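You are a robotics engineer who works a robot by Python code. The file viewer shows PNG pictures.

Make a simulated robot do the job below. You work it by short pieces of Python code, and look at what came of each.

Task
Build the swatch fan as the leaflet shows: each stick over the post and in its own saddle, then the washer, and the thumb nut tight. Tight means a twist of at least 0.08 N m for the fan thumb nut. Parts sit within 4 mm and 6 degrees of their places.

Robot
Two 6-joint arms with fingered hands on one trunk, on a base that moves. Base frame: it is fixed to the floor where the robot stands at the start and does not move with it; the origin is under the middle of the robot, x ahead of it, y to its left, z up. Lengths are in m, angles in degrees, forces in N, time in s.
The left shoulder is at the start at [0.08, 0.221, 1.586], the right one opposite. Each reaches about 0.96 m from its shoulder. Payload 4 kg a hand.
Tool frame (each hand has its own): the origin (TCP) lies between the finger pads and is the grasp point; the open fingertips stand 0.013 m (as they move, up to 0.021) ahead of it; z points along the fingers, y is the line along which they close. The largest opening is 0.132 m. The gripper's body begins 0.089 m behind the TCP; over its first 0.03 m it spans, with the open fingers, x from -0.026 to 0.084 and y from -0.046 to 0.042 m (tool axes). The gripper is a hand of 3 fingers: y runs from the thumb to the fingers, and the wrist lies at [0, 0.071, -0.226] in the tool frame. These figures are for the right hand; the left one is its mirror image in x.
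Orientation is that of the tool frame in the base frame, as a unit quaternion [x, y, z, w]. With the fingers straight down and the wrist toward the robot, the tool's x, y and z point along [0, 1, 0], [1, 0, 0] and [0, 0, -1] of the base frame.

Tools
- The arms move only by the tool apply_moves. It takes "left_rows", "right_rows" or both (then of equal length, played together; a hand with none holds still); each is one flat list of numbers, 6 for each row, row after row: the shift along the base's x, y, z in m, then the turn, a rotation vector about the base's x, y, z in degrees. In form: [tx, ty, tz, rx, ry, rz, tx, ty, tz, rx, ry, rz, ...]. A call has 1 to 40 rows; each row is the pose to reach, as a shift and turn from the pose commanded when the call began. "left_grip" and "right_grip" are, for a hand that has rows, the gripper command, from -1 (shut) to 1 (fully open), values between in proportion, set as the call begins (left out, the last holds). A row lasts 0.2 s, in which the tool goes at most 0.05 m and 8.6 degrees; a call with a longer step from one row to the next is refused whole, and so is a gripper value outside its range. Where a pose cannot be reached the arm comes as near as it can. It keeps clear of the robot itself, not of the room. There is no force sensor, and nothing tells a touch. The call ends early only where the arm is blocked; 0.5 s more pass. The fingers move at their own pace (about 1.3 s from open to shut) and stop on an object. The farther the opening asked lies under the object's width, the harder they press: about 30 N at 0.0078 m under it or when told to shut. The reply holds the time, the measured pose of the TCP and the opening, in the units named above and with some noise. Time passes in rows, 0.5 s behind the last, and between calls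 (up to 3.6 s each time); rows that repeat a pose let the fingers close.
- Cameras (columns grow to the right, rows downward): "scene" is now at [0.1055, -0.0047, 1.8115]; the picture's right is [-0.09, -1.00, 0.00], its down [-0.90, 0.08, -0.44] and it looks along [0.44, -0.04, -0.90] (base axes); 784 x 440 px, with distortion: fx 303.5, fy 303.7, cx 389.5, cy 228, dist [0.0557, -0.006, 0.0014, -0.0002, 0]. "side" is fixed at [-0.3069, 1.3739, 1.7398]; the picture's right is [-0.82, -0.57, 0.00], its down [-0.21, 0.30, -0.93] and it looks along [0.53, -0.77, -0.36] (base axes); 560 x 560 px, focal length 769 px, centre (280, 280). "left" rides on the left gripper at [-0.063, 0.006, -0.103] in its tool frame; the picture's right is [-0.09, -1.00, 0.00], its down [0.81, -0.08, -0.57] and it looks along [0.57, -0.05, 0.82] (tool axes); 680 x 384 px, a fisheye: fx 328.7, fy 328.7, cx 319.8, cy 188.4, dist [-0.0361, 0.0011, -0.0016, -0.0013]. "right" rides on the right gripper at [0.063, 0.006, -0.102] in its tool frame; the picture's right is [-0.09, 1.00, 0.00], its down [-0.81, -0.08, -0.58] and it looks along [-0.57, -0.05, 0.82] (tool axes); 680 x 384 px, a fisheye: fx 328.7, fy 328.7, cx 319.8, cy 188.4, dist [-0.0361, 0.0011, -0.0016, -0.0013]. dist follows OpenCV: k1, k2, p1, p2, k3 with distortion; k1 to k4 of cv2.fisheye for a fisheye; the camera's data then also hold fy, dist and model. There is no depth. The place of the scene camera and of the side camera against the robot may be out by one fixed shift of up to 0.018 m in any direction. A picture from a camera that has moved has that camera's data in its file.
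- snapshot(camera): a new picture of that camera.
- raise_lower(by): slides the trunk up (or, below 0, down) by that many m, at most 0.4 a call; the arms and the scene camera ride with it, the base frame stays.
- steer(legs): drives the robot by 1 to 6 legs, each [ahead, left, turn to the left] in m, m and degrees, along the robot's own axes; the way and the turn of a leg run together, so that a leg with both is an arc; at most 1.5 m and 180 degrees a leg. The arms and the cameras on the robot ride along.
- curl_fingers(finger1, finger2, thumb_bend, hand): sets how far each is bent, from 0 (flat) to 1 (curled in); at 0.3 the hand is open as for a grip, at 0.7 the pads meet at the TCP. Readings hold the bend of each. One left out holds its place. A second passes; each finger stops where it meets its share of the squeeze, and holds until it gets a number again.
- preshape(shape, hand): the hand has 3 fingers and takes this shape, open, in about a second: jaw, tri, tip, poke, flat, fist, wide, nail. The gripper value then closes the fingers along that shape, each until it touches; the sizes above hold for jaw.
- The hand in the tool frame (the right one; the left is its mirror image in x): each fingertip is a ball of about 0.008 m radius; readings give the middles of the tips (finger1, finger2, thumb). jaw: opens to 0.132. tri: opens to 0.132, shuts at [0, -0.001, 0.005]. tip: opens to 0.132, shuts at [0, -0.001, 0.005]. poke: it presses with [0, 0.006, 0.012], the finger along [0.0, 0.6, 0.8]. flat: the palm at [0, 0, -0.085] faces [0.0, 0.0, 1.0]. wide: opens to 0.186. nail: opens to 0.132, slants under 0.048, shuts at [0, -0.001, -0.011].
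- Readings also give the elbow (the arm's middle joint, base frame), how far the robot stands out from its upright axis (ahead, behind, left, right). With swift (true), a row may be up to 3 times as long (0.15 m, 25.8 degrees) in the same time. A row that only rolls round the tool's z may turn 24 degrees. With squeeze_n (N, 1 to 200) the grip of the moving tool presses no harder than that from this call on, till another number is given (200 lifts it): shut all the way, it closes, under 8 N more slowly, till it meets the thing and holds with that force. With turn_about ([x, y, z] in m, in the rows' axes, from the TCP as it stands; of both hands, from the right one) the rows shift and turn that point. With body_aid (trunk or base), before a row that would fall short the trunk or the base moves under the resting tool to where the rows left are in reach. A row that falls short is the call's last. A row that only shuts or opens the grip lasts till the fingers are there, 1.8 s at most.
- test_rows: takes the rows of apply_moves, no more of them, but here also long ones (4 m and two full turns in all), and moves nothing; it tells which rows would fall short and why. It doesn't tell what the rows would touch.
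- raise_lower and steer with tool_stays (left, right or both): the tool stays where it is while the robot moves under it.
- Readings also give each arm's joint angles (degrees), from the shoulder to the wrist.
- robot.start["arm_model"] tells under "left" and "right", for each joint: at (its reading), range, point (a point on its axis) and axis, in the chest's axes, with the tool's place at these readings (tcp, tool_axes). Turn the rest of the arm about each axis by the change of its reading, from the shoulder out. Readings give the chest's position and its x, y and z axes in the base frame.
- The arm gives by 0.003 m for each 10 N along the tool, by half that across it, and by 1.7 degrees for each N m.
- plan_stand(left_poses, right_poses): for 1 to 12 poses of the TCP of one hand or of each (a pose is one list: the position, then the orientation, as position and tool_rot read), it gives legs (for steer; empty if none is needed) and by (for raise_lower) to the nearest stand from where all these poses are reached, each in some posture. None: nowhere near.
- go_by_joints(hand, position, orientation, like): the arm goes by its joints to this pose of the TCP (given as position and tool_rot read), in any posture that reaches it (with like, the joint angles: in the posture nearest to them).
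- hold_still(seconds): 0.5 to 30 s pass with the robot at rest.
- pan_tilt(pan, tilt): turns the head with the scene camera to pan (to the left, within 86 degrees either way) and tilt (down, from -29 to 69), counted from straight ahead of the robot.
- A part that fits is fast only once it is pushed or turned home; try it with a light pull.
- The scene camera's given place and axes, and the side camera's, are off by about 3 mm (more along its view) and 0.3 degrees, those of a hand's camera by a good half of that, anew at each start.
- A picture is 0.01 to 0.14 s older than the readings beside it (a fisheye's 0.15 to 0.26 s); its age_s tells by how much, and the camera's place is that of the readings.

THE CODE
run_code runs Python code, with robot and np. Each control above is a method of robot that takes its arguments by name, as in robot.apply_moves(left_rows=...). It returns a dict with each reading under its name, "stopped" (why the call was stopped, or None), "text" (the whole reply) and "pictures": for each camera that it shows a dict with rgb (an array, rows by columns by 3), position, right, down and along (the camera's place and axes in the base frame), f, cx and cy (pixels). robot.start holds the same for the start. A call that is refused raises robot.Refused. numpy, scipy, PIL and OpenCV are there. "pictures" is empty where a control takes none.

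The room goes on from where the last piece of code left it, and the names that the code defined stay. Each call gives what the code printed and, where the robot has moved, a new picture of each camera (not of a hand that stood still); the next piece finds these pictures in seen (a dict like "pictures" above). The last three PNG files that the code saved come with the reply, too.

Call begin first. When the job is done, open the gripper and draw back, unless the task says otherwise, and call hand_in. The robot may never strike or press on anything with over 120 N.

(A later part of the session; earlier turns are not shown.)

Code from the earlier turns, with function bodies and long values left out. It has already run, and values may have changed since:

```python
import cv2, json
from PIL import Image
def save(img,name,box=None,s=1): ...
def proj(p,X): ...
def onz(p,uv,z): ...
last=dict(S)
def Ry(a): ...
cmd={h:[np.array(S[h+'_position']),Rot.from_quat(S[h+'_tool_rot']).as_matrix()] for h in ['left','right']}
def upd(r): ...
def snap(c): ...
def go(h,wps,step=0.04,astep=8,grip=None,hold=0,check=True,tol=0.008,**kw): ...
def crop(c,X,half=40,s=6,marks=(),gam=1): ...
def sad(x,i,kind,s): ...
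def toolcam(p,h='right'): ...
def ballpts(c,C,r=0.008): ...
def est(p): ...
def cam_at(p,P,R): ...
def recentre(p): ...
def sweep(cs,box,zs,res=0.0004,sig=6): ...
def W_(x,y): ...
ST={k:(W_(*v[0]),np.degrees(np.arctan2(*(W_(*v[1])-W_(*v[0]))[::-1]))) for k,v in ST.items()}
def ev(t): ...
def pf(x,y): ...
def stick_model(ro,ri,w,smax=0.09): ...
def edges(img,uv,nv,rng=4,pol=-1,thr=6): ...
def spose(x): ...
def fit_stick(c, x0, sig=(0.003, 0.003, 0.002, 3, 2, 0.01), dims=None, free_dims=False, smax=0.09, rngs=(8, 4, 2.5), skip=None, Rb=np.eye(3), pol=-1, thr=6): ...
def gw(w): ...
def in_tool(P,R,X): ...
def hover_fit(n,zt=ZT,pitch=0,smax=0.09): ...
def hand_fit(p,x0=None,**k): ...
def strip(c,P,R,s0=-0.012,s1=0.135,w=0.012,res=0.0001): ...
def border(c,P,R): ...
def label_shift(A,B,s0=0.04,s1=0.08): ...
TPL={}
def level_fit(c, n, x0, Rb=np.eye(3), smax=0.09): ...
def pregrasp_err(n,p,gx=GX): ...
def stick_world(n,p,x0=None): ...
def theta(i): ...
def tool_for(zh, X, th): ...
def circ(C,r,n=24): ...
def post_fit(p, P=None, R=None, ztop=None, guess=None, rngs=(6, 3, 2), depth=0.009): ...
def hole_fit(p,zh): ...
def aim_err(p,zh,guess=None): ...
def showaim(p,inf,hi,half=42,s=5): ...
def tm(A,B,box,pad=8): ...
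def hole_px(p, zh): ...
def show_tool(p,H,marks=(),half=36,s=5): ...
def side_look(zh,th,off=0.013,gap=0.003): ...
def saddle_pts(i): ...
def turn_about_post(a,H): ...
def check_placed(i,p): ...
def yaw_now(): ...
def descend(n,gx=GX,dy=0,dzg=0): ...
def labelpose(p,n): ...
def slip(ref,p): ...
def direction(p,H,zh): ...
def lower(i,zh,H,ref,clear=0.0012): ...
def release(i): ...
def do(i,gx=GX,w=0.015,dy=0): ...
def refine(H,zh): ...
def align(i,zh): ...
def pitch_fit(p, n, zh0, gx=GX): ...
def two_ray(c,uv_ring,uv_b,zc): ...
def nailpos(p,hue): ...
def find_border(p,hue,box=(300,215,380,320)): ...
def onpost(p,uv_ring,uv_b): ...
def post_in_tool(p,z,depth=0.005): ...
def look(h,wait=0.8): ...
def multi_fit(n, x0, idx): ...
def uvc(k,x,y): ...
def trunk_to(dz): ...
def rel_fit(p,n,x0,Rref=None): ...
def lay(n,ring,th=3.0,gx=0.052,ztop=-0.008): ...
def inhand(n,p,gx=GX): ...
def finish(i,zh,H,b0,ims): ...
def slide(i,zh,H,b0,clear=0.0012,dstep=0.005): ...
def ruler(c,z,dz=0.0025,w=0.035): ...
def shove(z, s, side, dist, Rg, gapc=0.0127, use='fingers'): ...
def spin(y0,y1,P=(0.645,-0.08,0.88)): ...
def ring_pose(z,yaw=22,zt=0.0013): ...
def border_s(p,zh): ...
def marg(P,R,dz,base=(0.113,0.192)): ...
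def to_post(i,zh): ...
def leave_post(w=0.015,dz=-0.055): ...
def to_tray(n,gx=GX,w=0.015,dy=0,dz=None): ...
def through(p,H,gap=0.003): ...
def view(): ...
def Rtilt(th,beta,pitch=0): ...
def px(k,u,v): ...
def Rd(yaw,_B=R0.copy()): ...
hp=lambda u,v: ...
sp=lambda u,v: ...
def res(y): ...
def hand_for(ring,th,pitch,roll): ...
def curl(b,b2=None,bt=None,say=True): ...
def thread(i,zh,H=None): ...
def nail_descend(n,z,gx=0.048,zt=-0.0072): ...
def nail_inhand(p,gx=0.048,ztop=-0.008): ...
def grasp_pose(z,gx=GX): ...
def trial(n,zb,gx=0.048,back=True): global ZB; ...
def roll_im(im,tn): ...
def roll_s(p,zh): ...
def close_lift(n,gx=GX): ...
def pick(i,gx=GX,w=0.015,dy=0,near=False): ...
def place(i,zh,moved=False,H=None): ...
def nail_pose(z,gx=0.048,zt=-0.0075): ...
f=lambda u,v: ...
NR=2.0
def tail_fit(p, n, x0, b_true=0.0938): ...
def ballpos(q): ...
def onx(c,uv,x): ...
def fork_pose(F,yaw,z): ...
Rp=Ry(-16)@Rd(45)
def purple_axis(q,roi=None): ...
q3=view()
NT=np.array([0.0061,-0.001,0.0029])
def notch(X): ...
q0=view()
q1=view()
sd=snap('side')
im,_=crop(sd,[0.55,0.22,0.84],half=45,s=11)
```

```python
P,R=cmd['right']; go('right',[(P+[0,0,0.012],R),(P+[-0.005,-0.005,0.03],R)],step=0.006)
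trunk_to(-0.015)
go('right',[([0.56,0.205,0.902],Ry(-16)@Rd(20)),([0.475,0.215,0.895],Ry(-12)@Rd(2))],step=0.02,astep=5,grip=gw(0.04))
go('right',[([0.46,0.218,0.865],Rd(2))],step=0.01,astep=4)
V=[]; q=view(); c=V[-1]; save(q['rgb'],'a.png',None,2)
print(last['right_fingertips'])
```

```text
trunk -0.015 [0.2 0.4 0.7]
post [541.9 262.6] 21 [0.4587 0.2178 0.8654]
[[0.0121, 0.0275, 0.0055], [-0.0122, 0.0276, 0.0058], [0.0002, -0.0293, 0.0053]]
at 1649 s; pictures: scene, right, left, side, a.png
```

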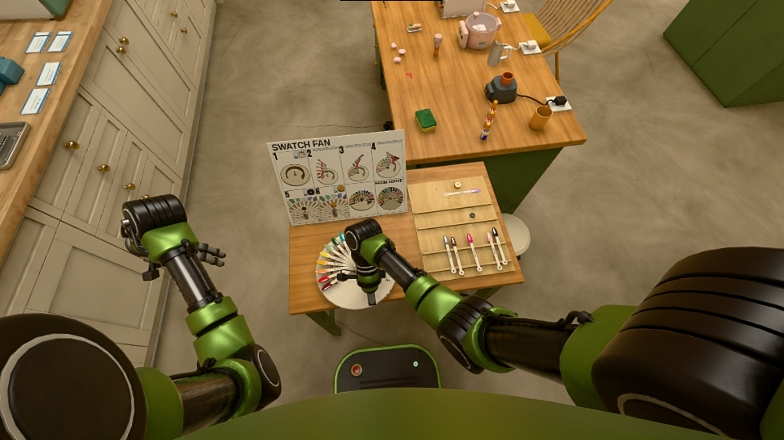

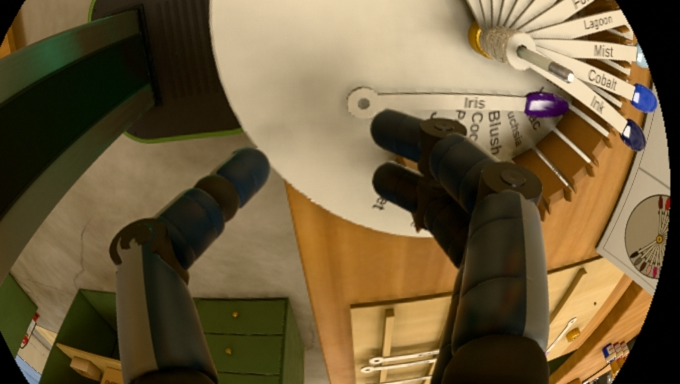

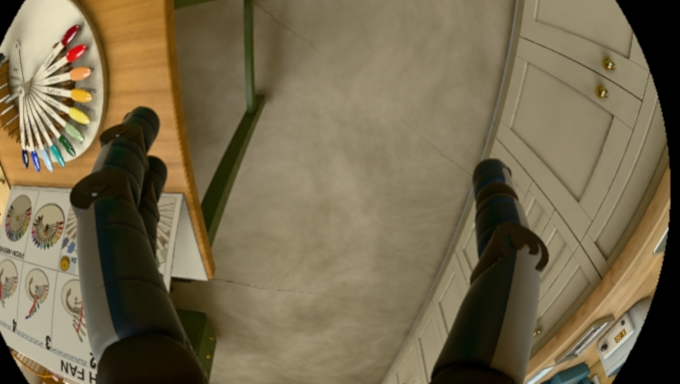

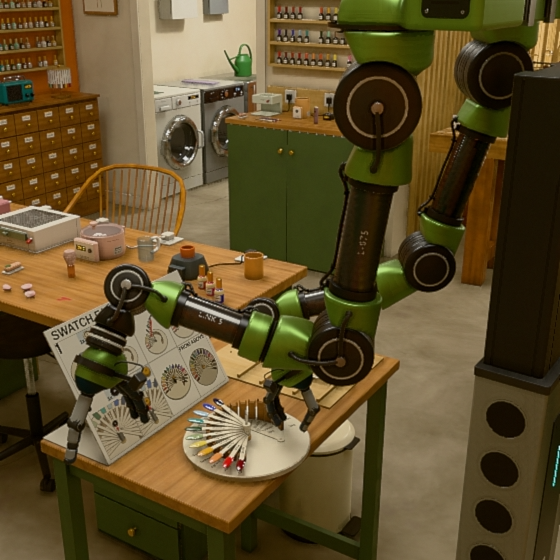

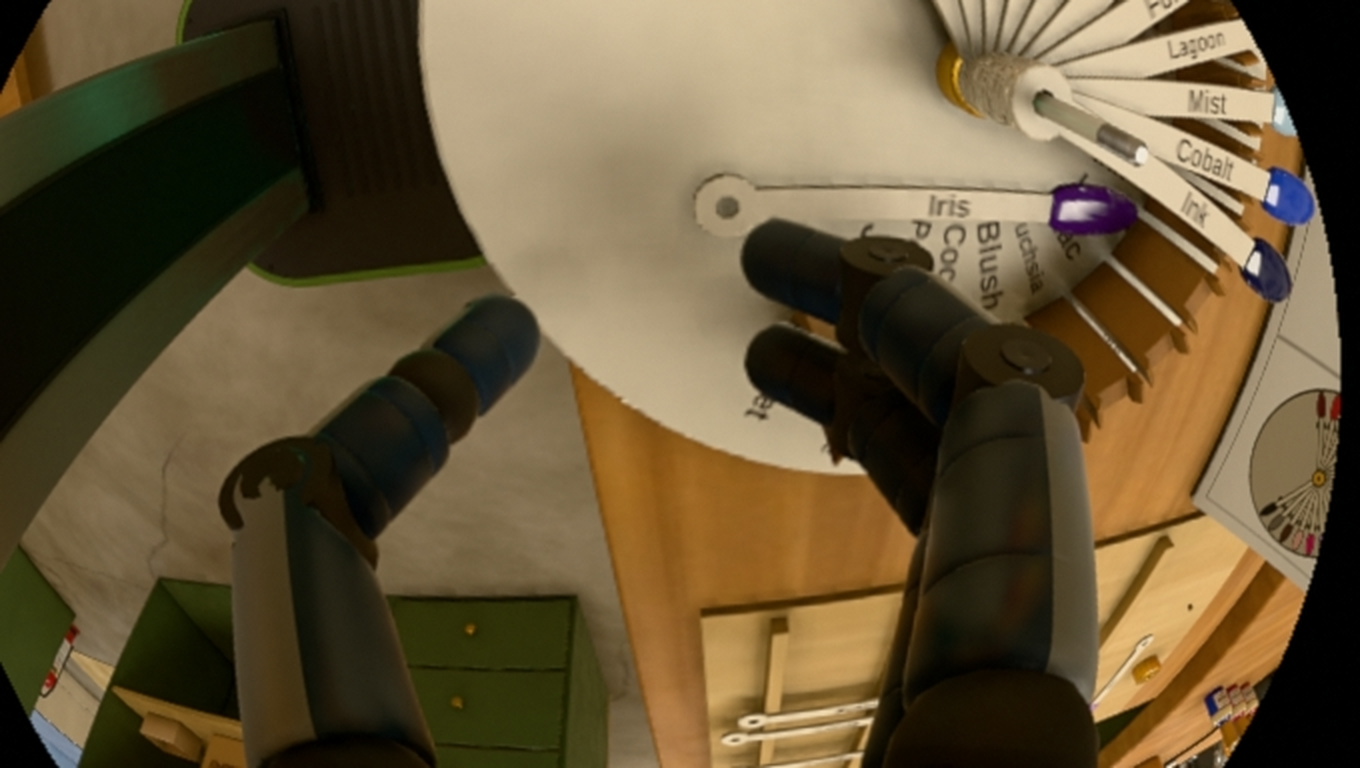

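```python
X=onz(c,[[363.5,103],[526,104]],0.8204); print(X*1000)
th0=np.degrees(np.arctan2(*(X[1]-X[0])[1::-1]))
z,inf=fit_stick(c,[*X[0],th0,0,0],sig=(.002,.002,1e-6,2,1e-3,1e-3),pol=0,rngs=(3,2),thr=3); print(z[:3]*1000,z[3],inf['n'])
P_,R_=spose(z); print(label_shift(TPL['Iris'],strip(c,P_,R_,w=0.009)))
recentre(q)
def ball2(X,yaw):
    R=Rd(yaw); return np.array(X)-R@np.array([-0.0122,0.0276,0.0052]),R
HX=X[0].copy()
go('right',[ball2([*HX[:2],0.858],6),ball2([*HX[:2],0.838],6)],step=0.005)
q=view(); c=V[-1]; save(crop(c,HX,70,6,[(HX[None],(0,0,255))],gam=0.8)[0],'a.png')
```

```text
[[480.3722 225.6606 820.4   ]
 [575.4299 226.8288 820.4   ]]
[480.4747 225.4136 820.4   ] 0.6230991043097327 [20, 19, 64]
(0.00019250343, 0.9326659440994263)
post [543.6 261.4] 20 [0.4526 0.2342 0.8433]
at 1652 s; pictures: scene, right, side, a.png
```

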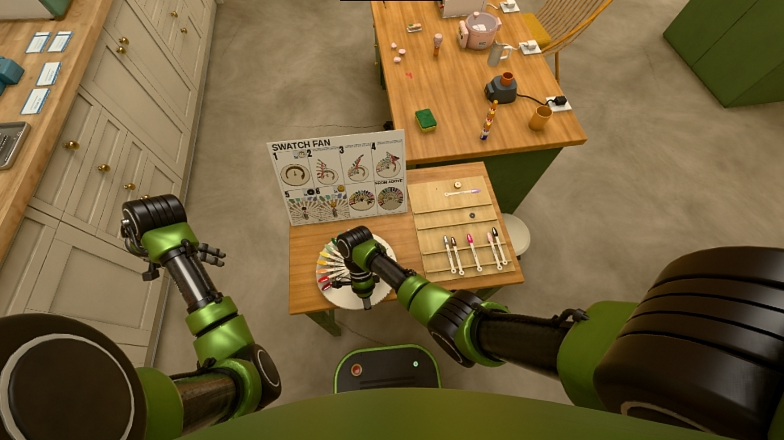

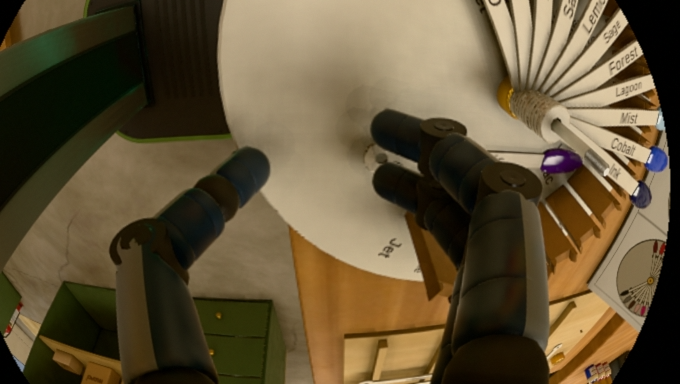

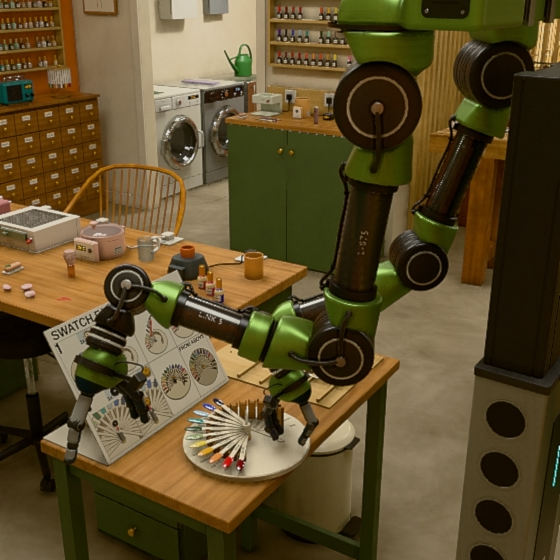

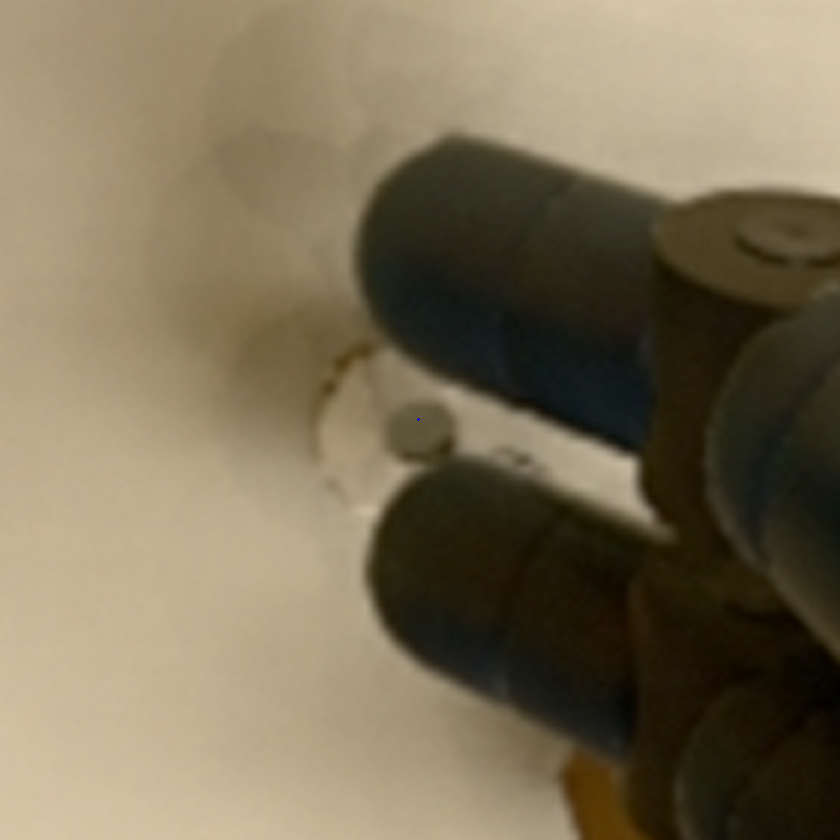

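```python
_,(u0,v0,s_)=crop(c,HX,70,6); HX=onz(c,[u0+420/6,v0+431/6],0.8204)[0]; print(HX*1000); recentre(q)
go('right',[ball2([*HX[:2],0.830],6),ball2([*HX[:2],0.8266],6)],step=0.002); q0=view(); print(q0['tips']*1000)
go('right',[ball2([HX[0]-0.011,HX[1]+0.006,0.8266],5)],step=0.002); q1=view(); print(q1['tips']*1000)
save(np.vstack([q['rgb'][60:260,300:660] for q in (q0,q1)]),'a.png',None,3)
```

```text
[480.6138 224.6208 820.4   ]
post [542.8 261.3] 18 [0.4515 0.2342 0.8319]
[[ 12.1  27.5   5.5]
 [-12.2  27.6   5.8]
 [  0.2 -29.3   5.3]]
post [543.1 261.8] 20 [0.4409 0.2405 0.8311]
[[ 12.1  27.5   5.5]
 [-12.2  27.6   5.8]
 [  0.2 -29.3   5.3]]
at 1658 s; pictures: scene, right, side, a.png
```

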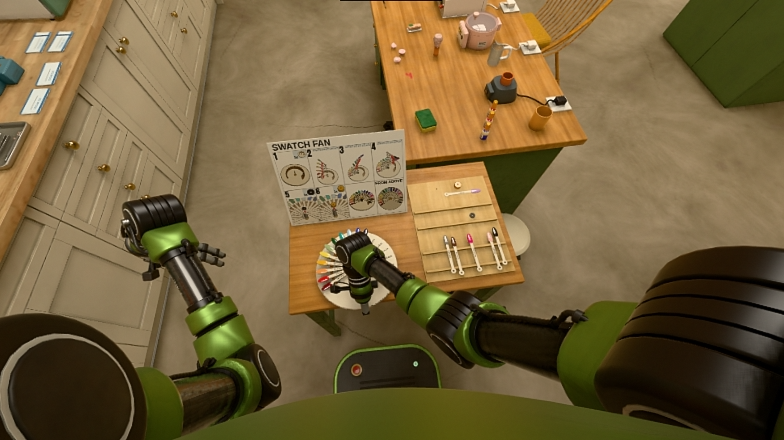

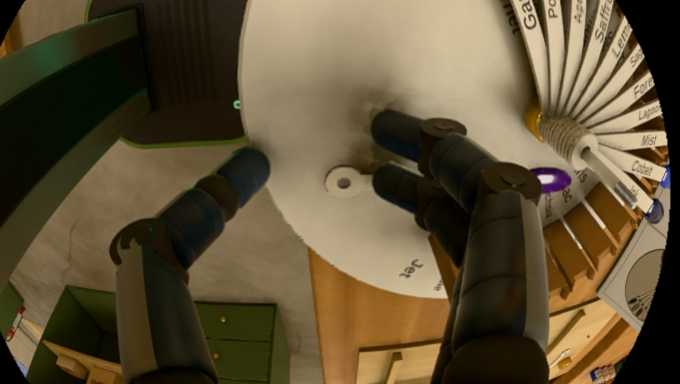

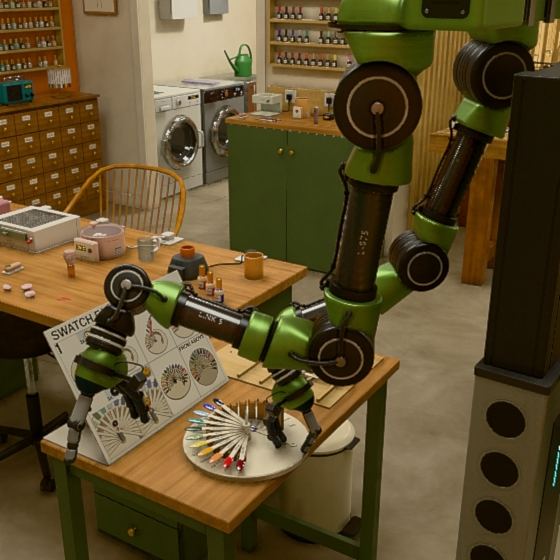

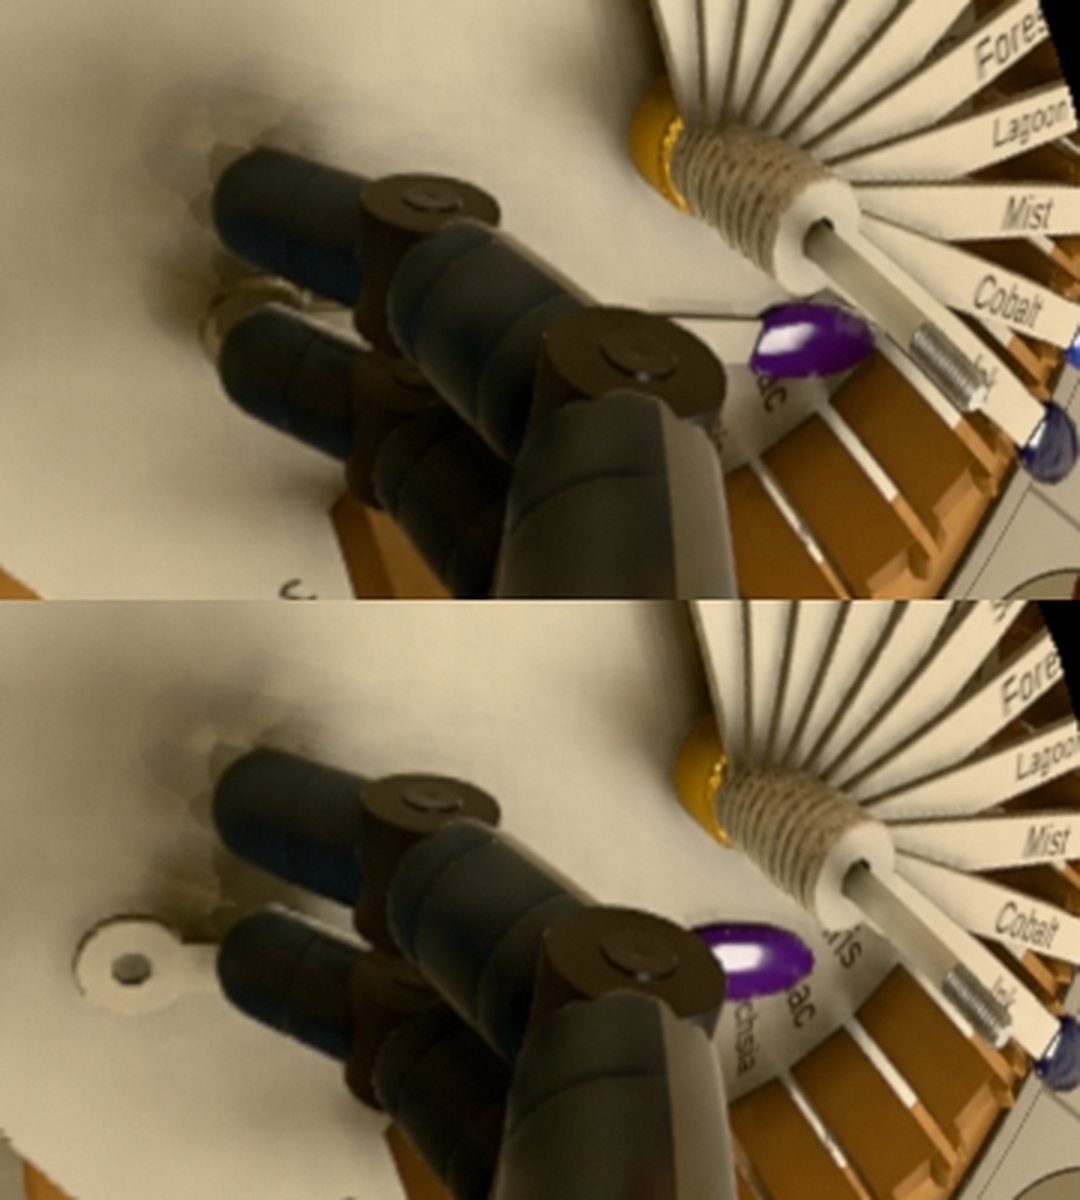

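```python
P,R=cmd['right']; go('right',[(P+[0,0,0.006],R),(P+[-0.004,0,0.03],R)],step=0.006)
q=view(); c=V[-1]; save(q['rgb'],'a.png',None,2)
X=onz(V[-2],[[343.5,183]],0.8204); print(X*1000)
z,inf=fit_stick(c,[*X[0],-2,0,0],sig=(.003,.003,1e-6,3,1e-3,1e-3),pol=0,rngs=(6,3,2),thr=3); print(z[:3]*1000,z[3],inf['n'])
save(crop(c,z[:3]+0.05*ev(z[3]),130,4,[(inf['X'],(0,0,255))])[0],'b.png')
```

```text
post [543.3 261.5] 22 [0.4379 0.2404 0.8604]
[[450.8322 225.2413 820.4   ]]
[451.3554 223.9712 820.4   ] 0.33192787536270973 [8, 5, 21]
at 1660 s; pictures: scene, right, side, a.png, b.png
```

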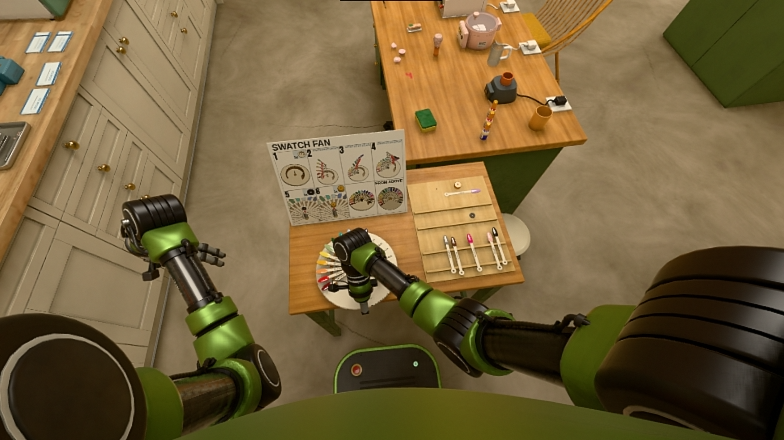

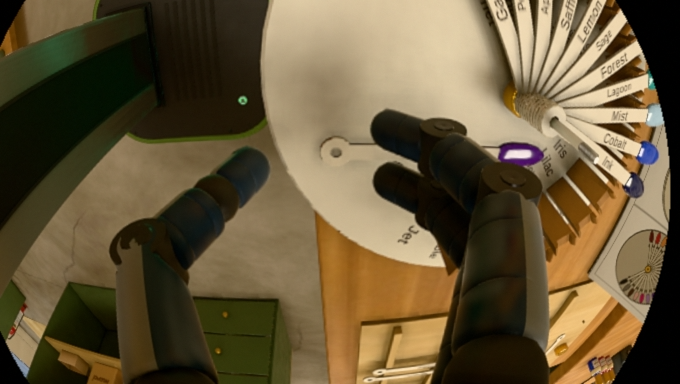

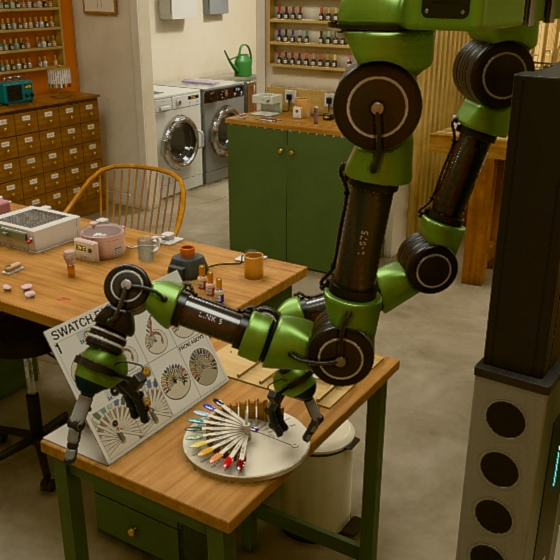

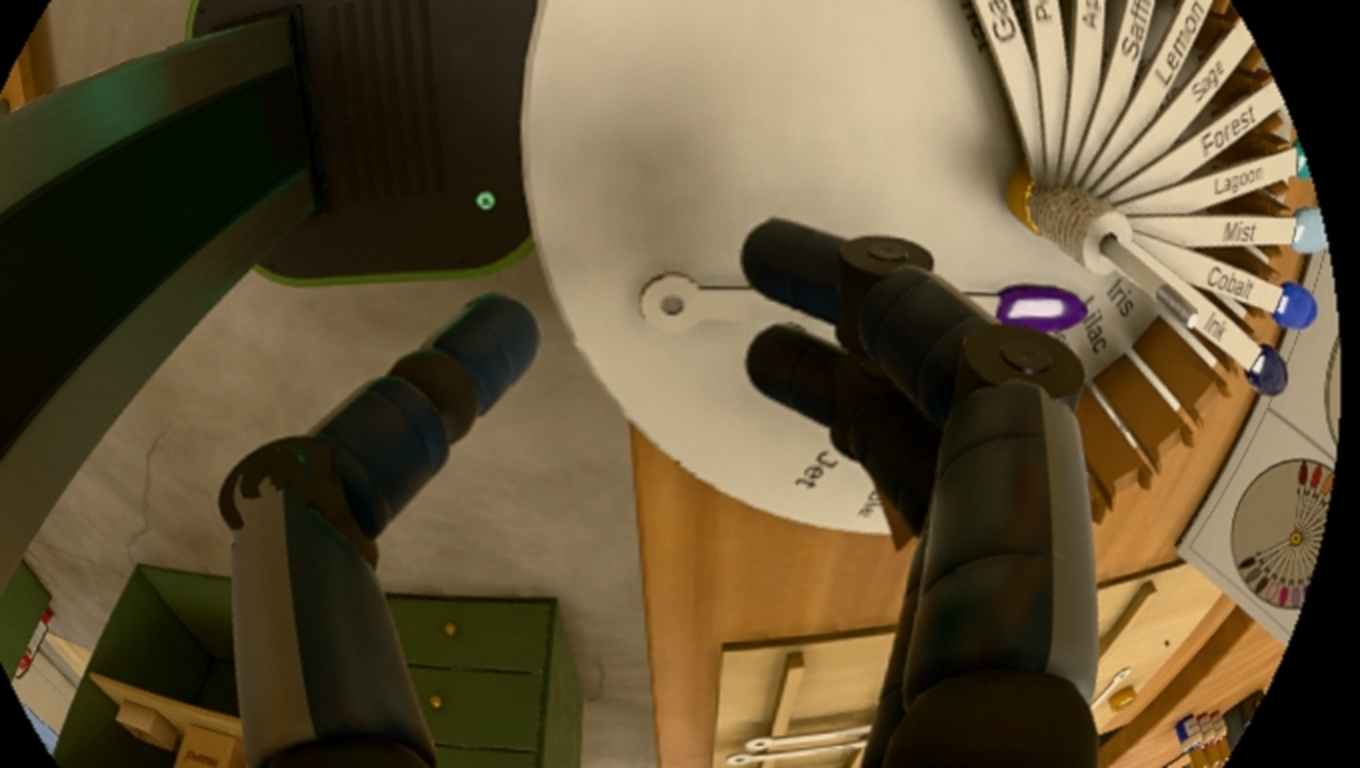

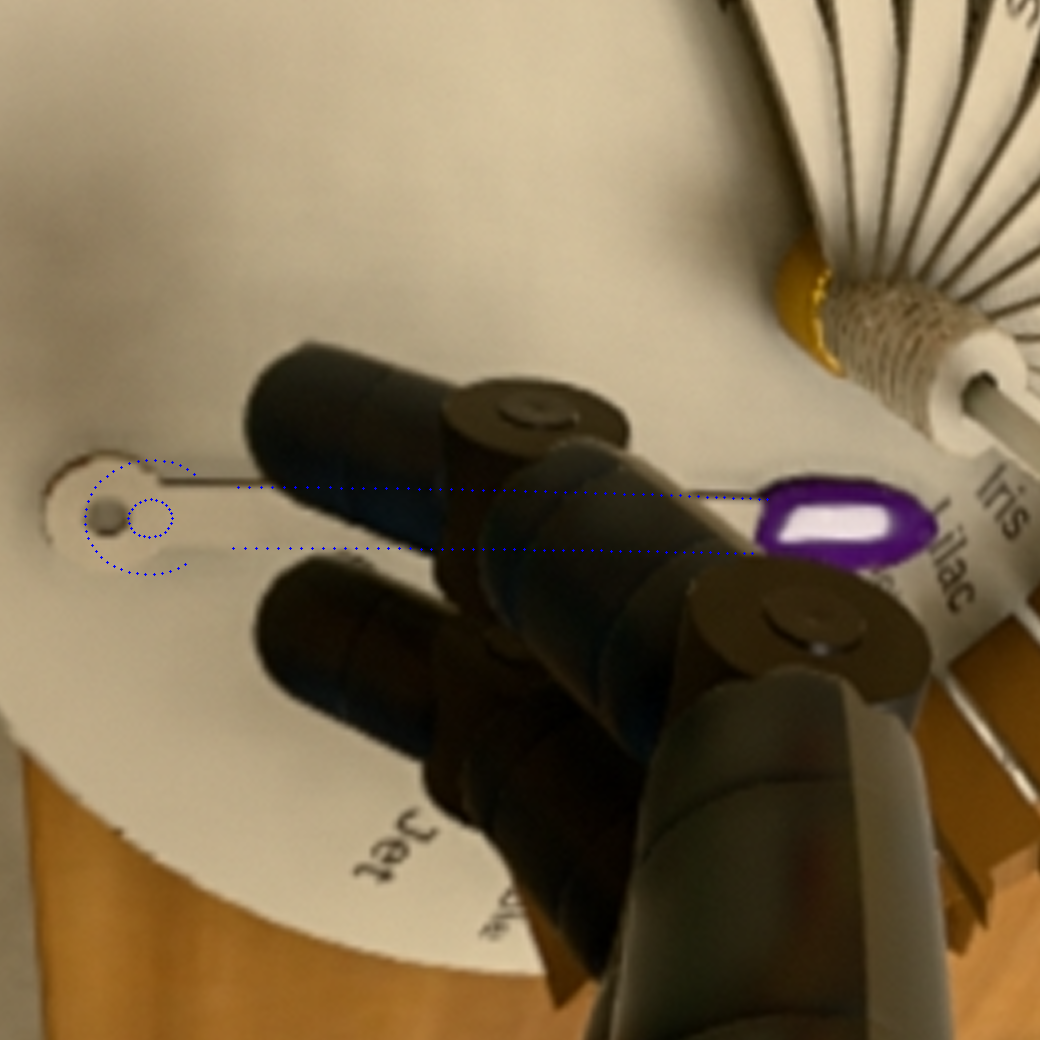

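```python
X=onz(c,[[336,152]],0.8204)[0]; print(X*1000); recentre(q)
F0=np.array([X[0]+0.020,X[1]+0.0005])
go('right',[fork_pose(F0,2,0.840),fork_pose(F0,2,0.829)],step=0.005); q=view(); recentre(q)
go('right',[fork_pose(F0,2,0.8259)],step=0.0015); q0=view()
go('right',[fork_pose(F0+[0.001,0.013],-4,0.8259)],step=0.002); q1=view()
save(np.vstack([q['rgb'][60:260,260:620] for q in (q0,q1)]),'a.png',None,3)
```

```text
[445.9648 224.3134 820.4   ]
post [544.9 261.2] 19 [0.4382 0.2239 0.8352]
post [544.7 261.9] 10 [0.438  0.2243 0.8315]
post [545.2 264.5] 12 [0.4391 0.2404 0.8305]
at 1668 s; pictures: scene, right, side, a.png
```

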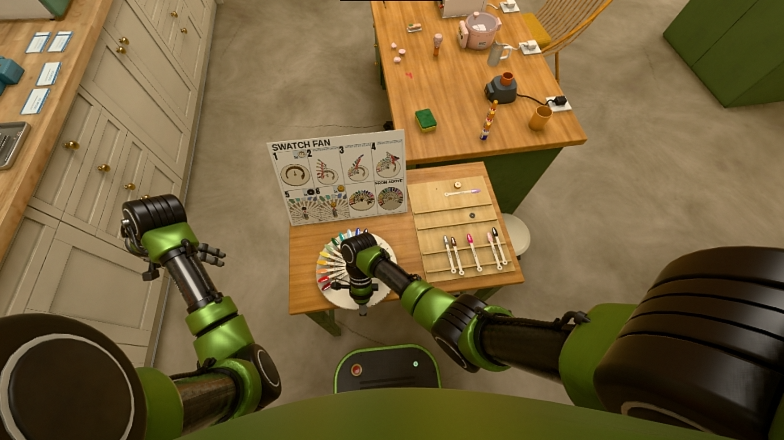

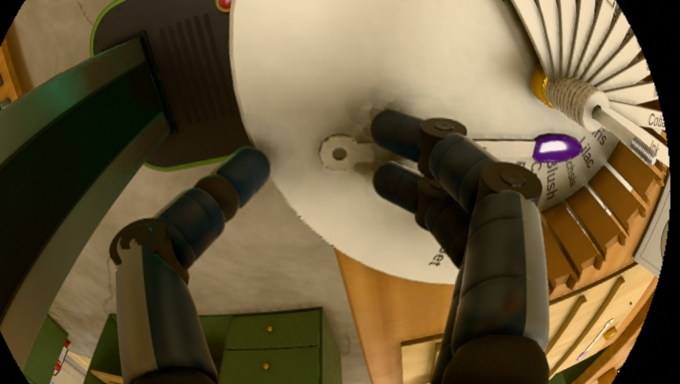

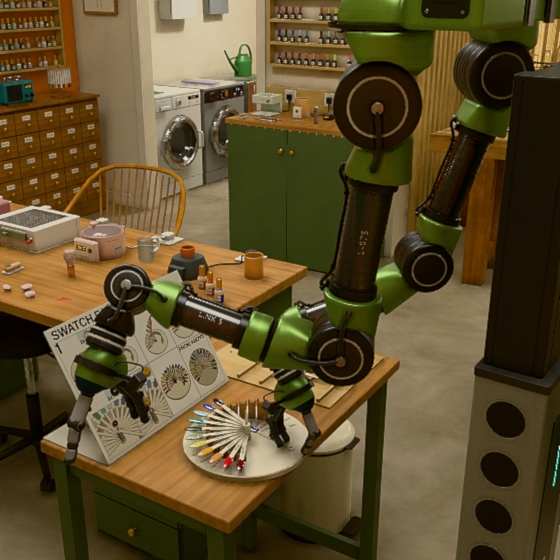

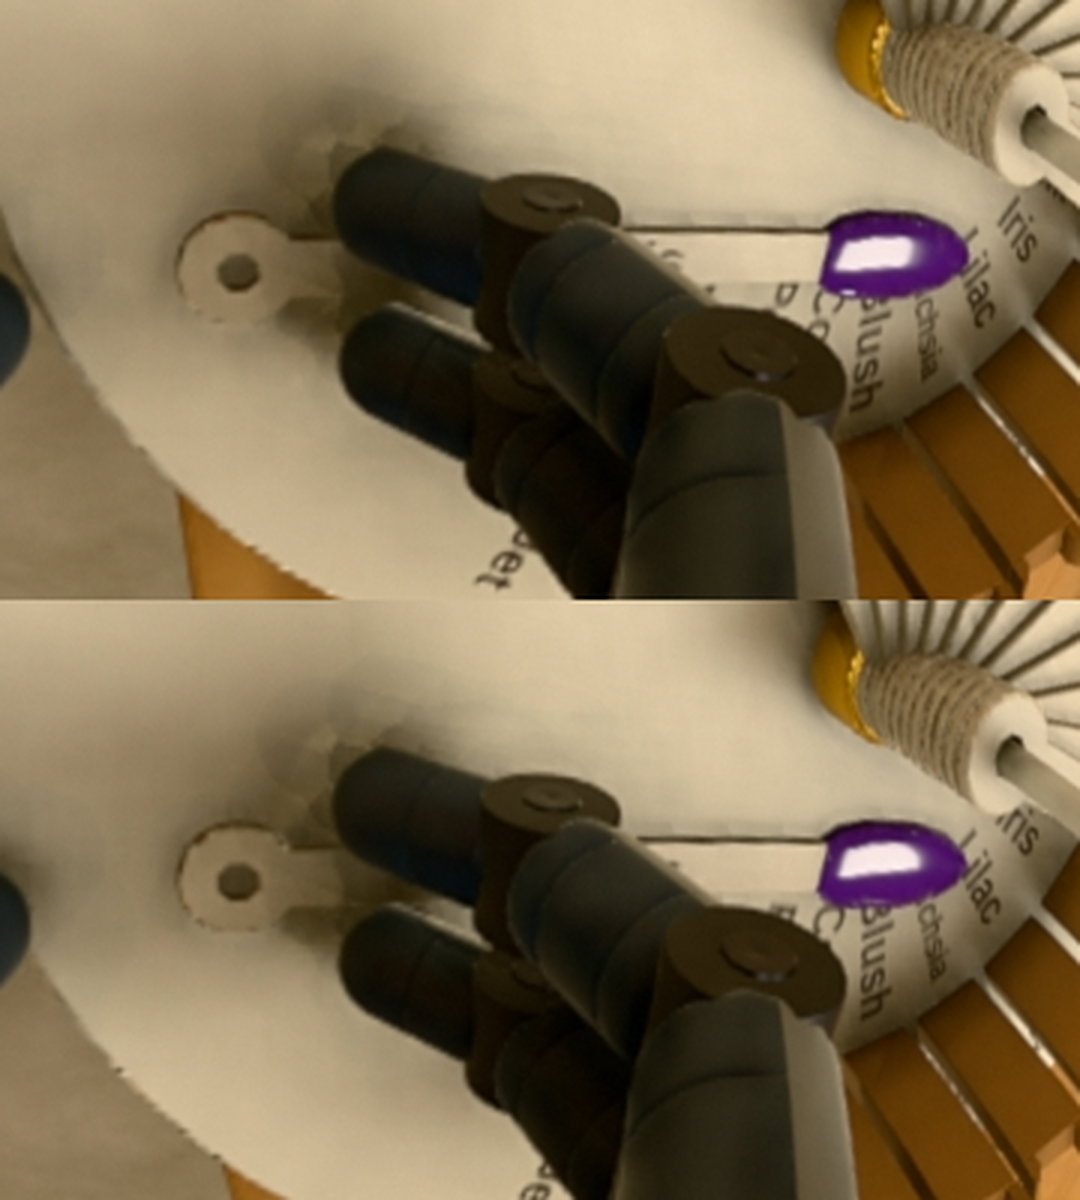

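```python
go('right',[fork_pose(F0+[0.004,0.031],-14,0.8259)],step=0.002)
go('right',[fork_pose(F0+[0.0035,0.029],-14,0.8259),fork_pose(F0+[0.0035,0.029],-14,0.86)],step=0.005)
q=view(); c=V[-1]; save(q['rgb'],'a.png',None,2)
a,b,C,n_=purple_axis(q); print(onz(c,[a,b],0.8208)*1000)
for dz in (-0.003,-0.015,-0.04,-0.055): print(dz,[round(float(marg(Pk,Rk,dz)),1) for Pk,Rk in (([0.46,0.25,0.89],Rd(30)),([0.46,0.25,0.89],Rd(72)),([0.46,0.25,0.89],Ry(-12)@Rd(72)),([0.49,0.24,0.85],Rd(72)),([0.49,0.24,0.814],Rd(72)))])
```

```text
post [545.5 263.9] 14 [0.4423 0.2609 0.8655]
[[575.3104 222.7931 820.8   ]
 [541.3856 232.2129 820.8   ]]
-0.003 [-0.8, 0.7, 4.0, 11.6, 23.3]
-0.015 [-3.2, -1.6, 1.9, 8.7, 18.7]
-0.04 [-7.8, -6.1, -2.3, 3.3, 11.3]
-0.055 [-10.5, -8.7, -4.8, 0.4, 7.8]
at 1673 s; pictures: scene, right, side, a.png
```

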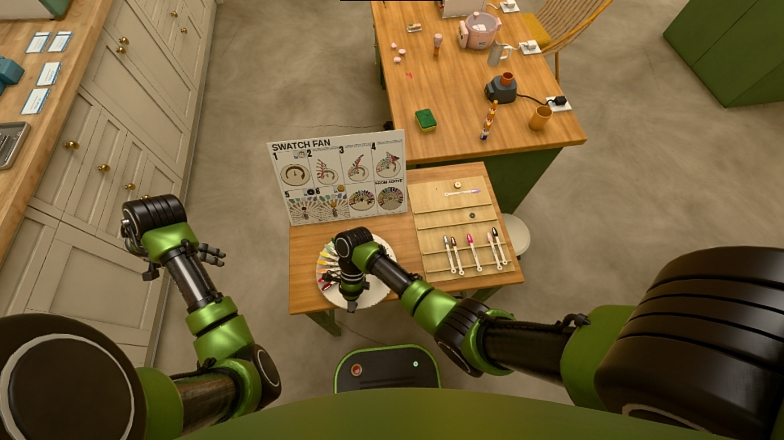

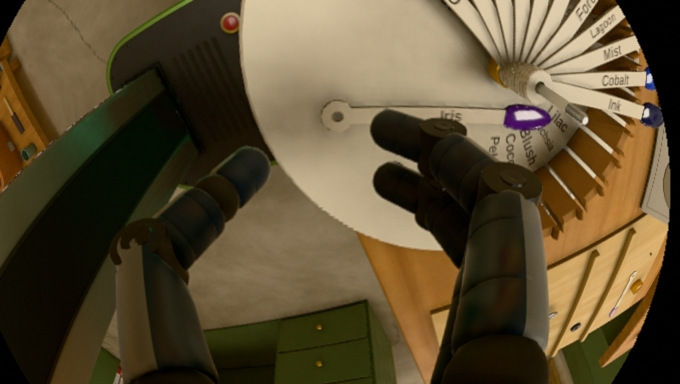

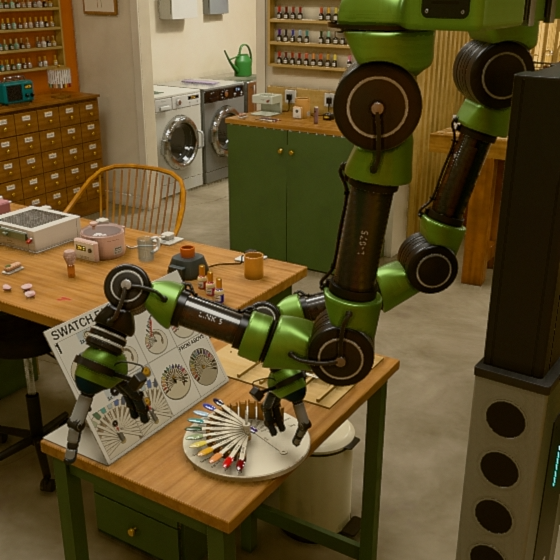

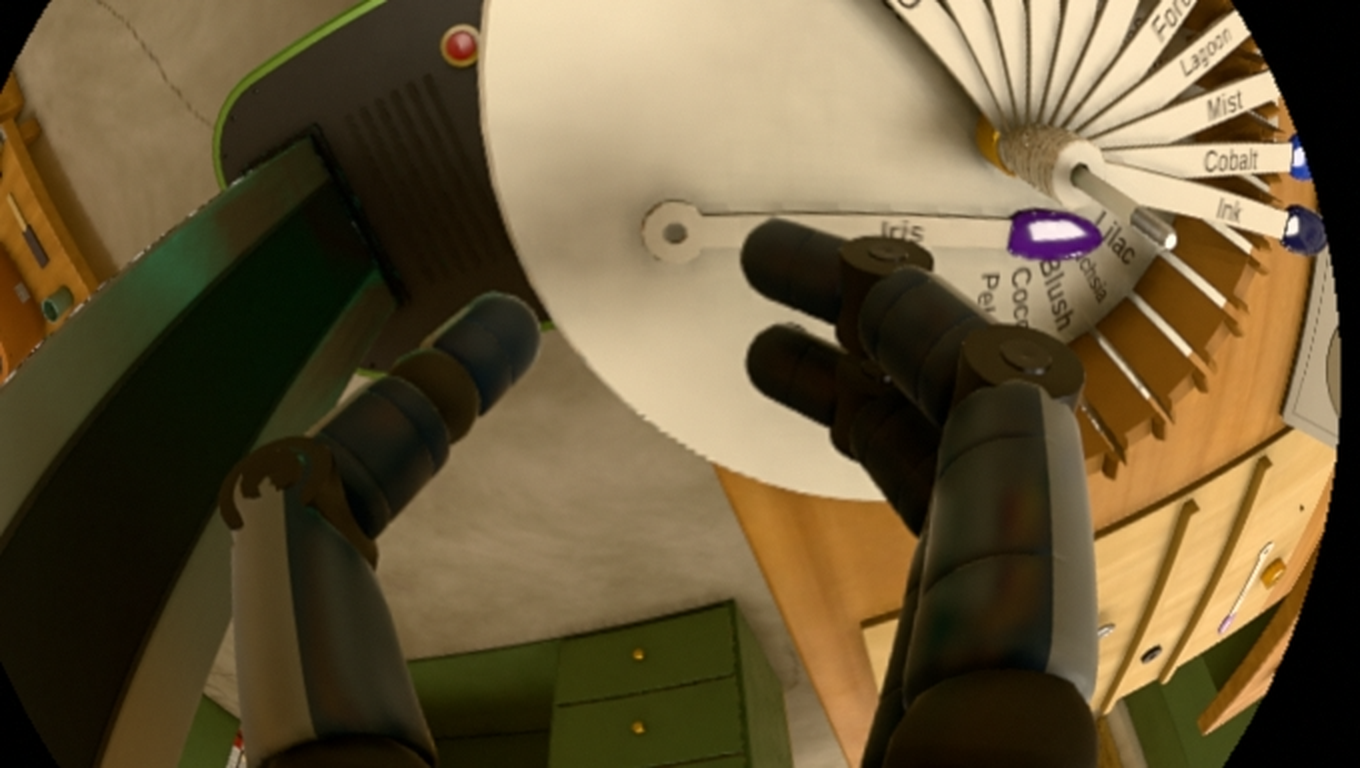

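```python
X=onz(c,[[337,116]],0.8204)[0]; ST['Iris']=(X[:2],-15.5); print(X*1000)
trunk_to(-0.003)
go('right',[([0.452,0.255,0.866],Rd(74.5))],step=0.02,astep=8)
upd(robot.preshape(shape='nail',hand='right'))
go('right',[tuple(cmd['right'])],grip=gw(0.019),hold=6)
z0=np.r_[X,-15.5,0,0]; Pg,Rg=nail_pose(z0,0.046,-0.0062); print(Pg,NR)
go('right',[(Pg+[0,0,0.035],Rg),(Pg+[0,0,0.02],Rg)],step=0.01)
q=view(); c=V[-1]
z,inf=fit_stick(c,z0,sig=(.003,.003,1e-6,3,1e-3,1e-3),pol=0,rngs=(5,3,2),thr=3); print(z[:3]*1000,z[3],inf['n'])
P_,R_=spose(z); print(label_shift(TPL['Iris'],strip(c,P_,R_,w=0.009)), last['right_fingertips'])
im=q['rgb'].copy()
for u in proj(c,inf['X']): cv2.circle(im,tuple(np.round(u).astype(int)),0,(0,0,255),-1)
save(im,'a.png',None,2)
```

```text
[450.683  259.7031 820.4   ]
trunk -0.003 [-0.6  0.5 -0. ]
[0.4952 0.2481 0.8142] 2.0
post [544.7 262.3] 17 [0.4948 0.2491 0.8342]
[450.9333 259.9167 820.4   ] -17.13376509059428 [21, 13, 44]
(-8.6457236e-05, 0.756665050983429) [[0.0117, 0.0183, -0.0105], [-0.0125, 0.0174, -0.0109], [0.0, -0.0178, -0.0115]]
at 1686 s; pictures: scene, right, left, side, a.png
```

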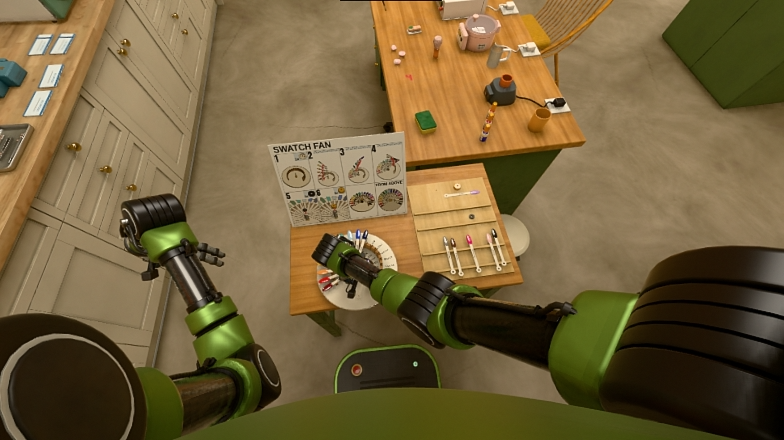

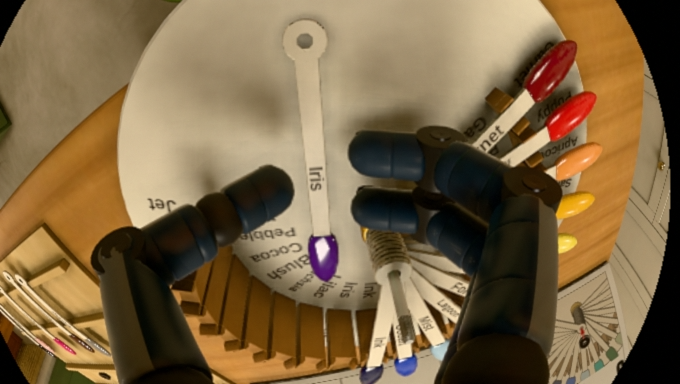

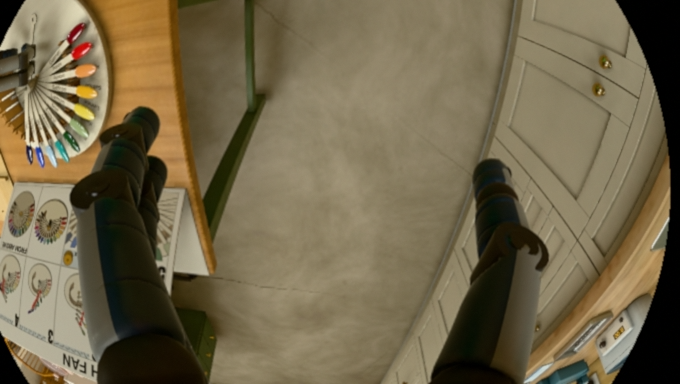

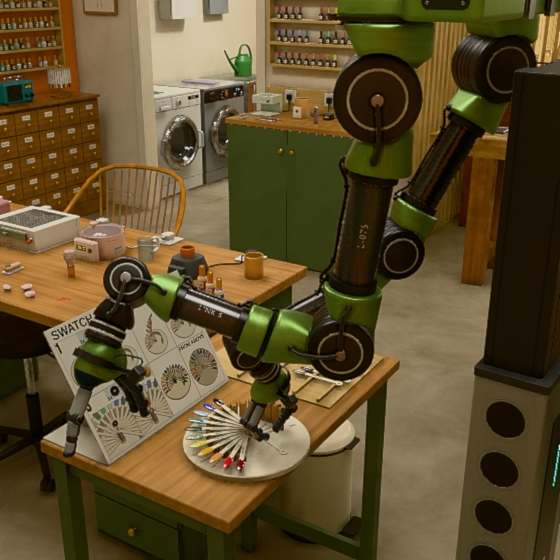

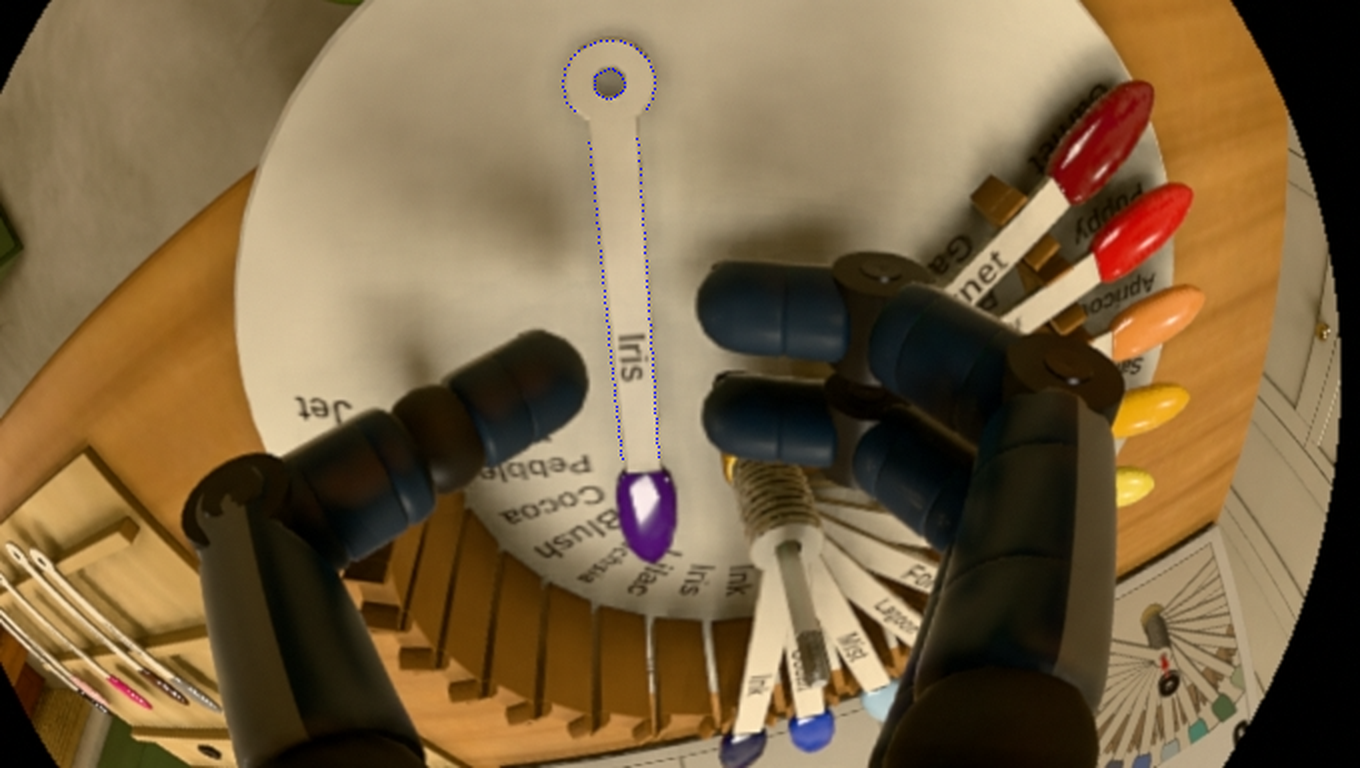

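```python
recentre(q); gx=0.043
Pg,Rg=nail_pose(z,gx,-0.0058); print(Pg)
go('right',[(Pg+[0,0,0.010],Rg),(Pg+[0,0,0.003],Rg)],step=0.004)
q=view(); c=V[-1]; recentre(q)
z,inf=fit_stick(c,z[:6],sig=(.003,.003,1e-6,3,1e-3,1e-3),pol=0,rngs=(3,2),thr=3,skip=(0.025,0.06)); print(z[:3]*1000,z[3],inf['n'])
P_,R_=spose(z); print(label_shift(TPL['Iris'],strip(c,P_,R_,w=0.009)))
Pg,Rg=nail_pose(z,gx,-0.0058); go('right',[(Pg,Rg)],step=0.0015); q0=view()
save(q0['rgb'],'a.png',None,2); print(last['right_fingertips'])
```

```text
[0.4922 0.2479 0.8146]
post [541.3 262.2] 14 [0.493  0.2476 0.8171]
[450.9201 259.5751 820.4   ] -17.032547349676374 [15, 13, 29]
(-0.0002776197, 0.7436332702636719)
post [546.9 261.7] 3 [0.4914 0.2476 0.8154]
[[0.0117, 0.0183, -0.0105], [-0.0125, 0.0174, -0.0109], [-0.0001, -0.0184, -0.0118]]
at 1690 s; pictures: scene, right, side, a.png
```

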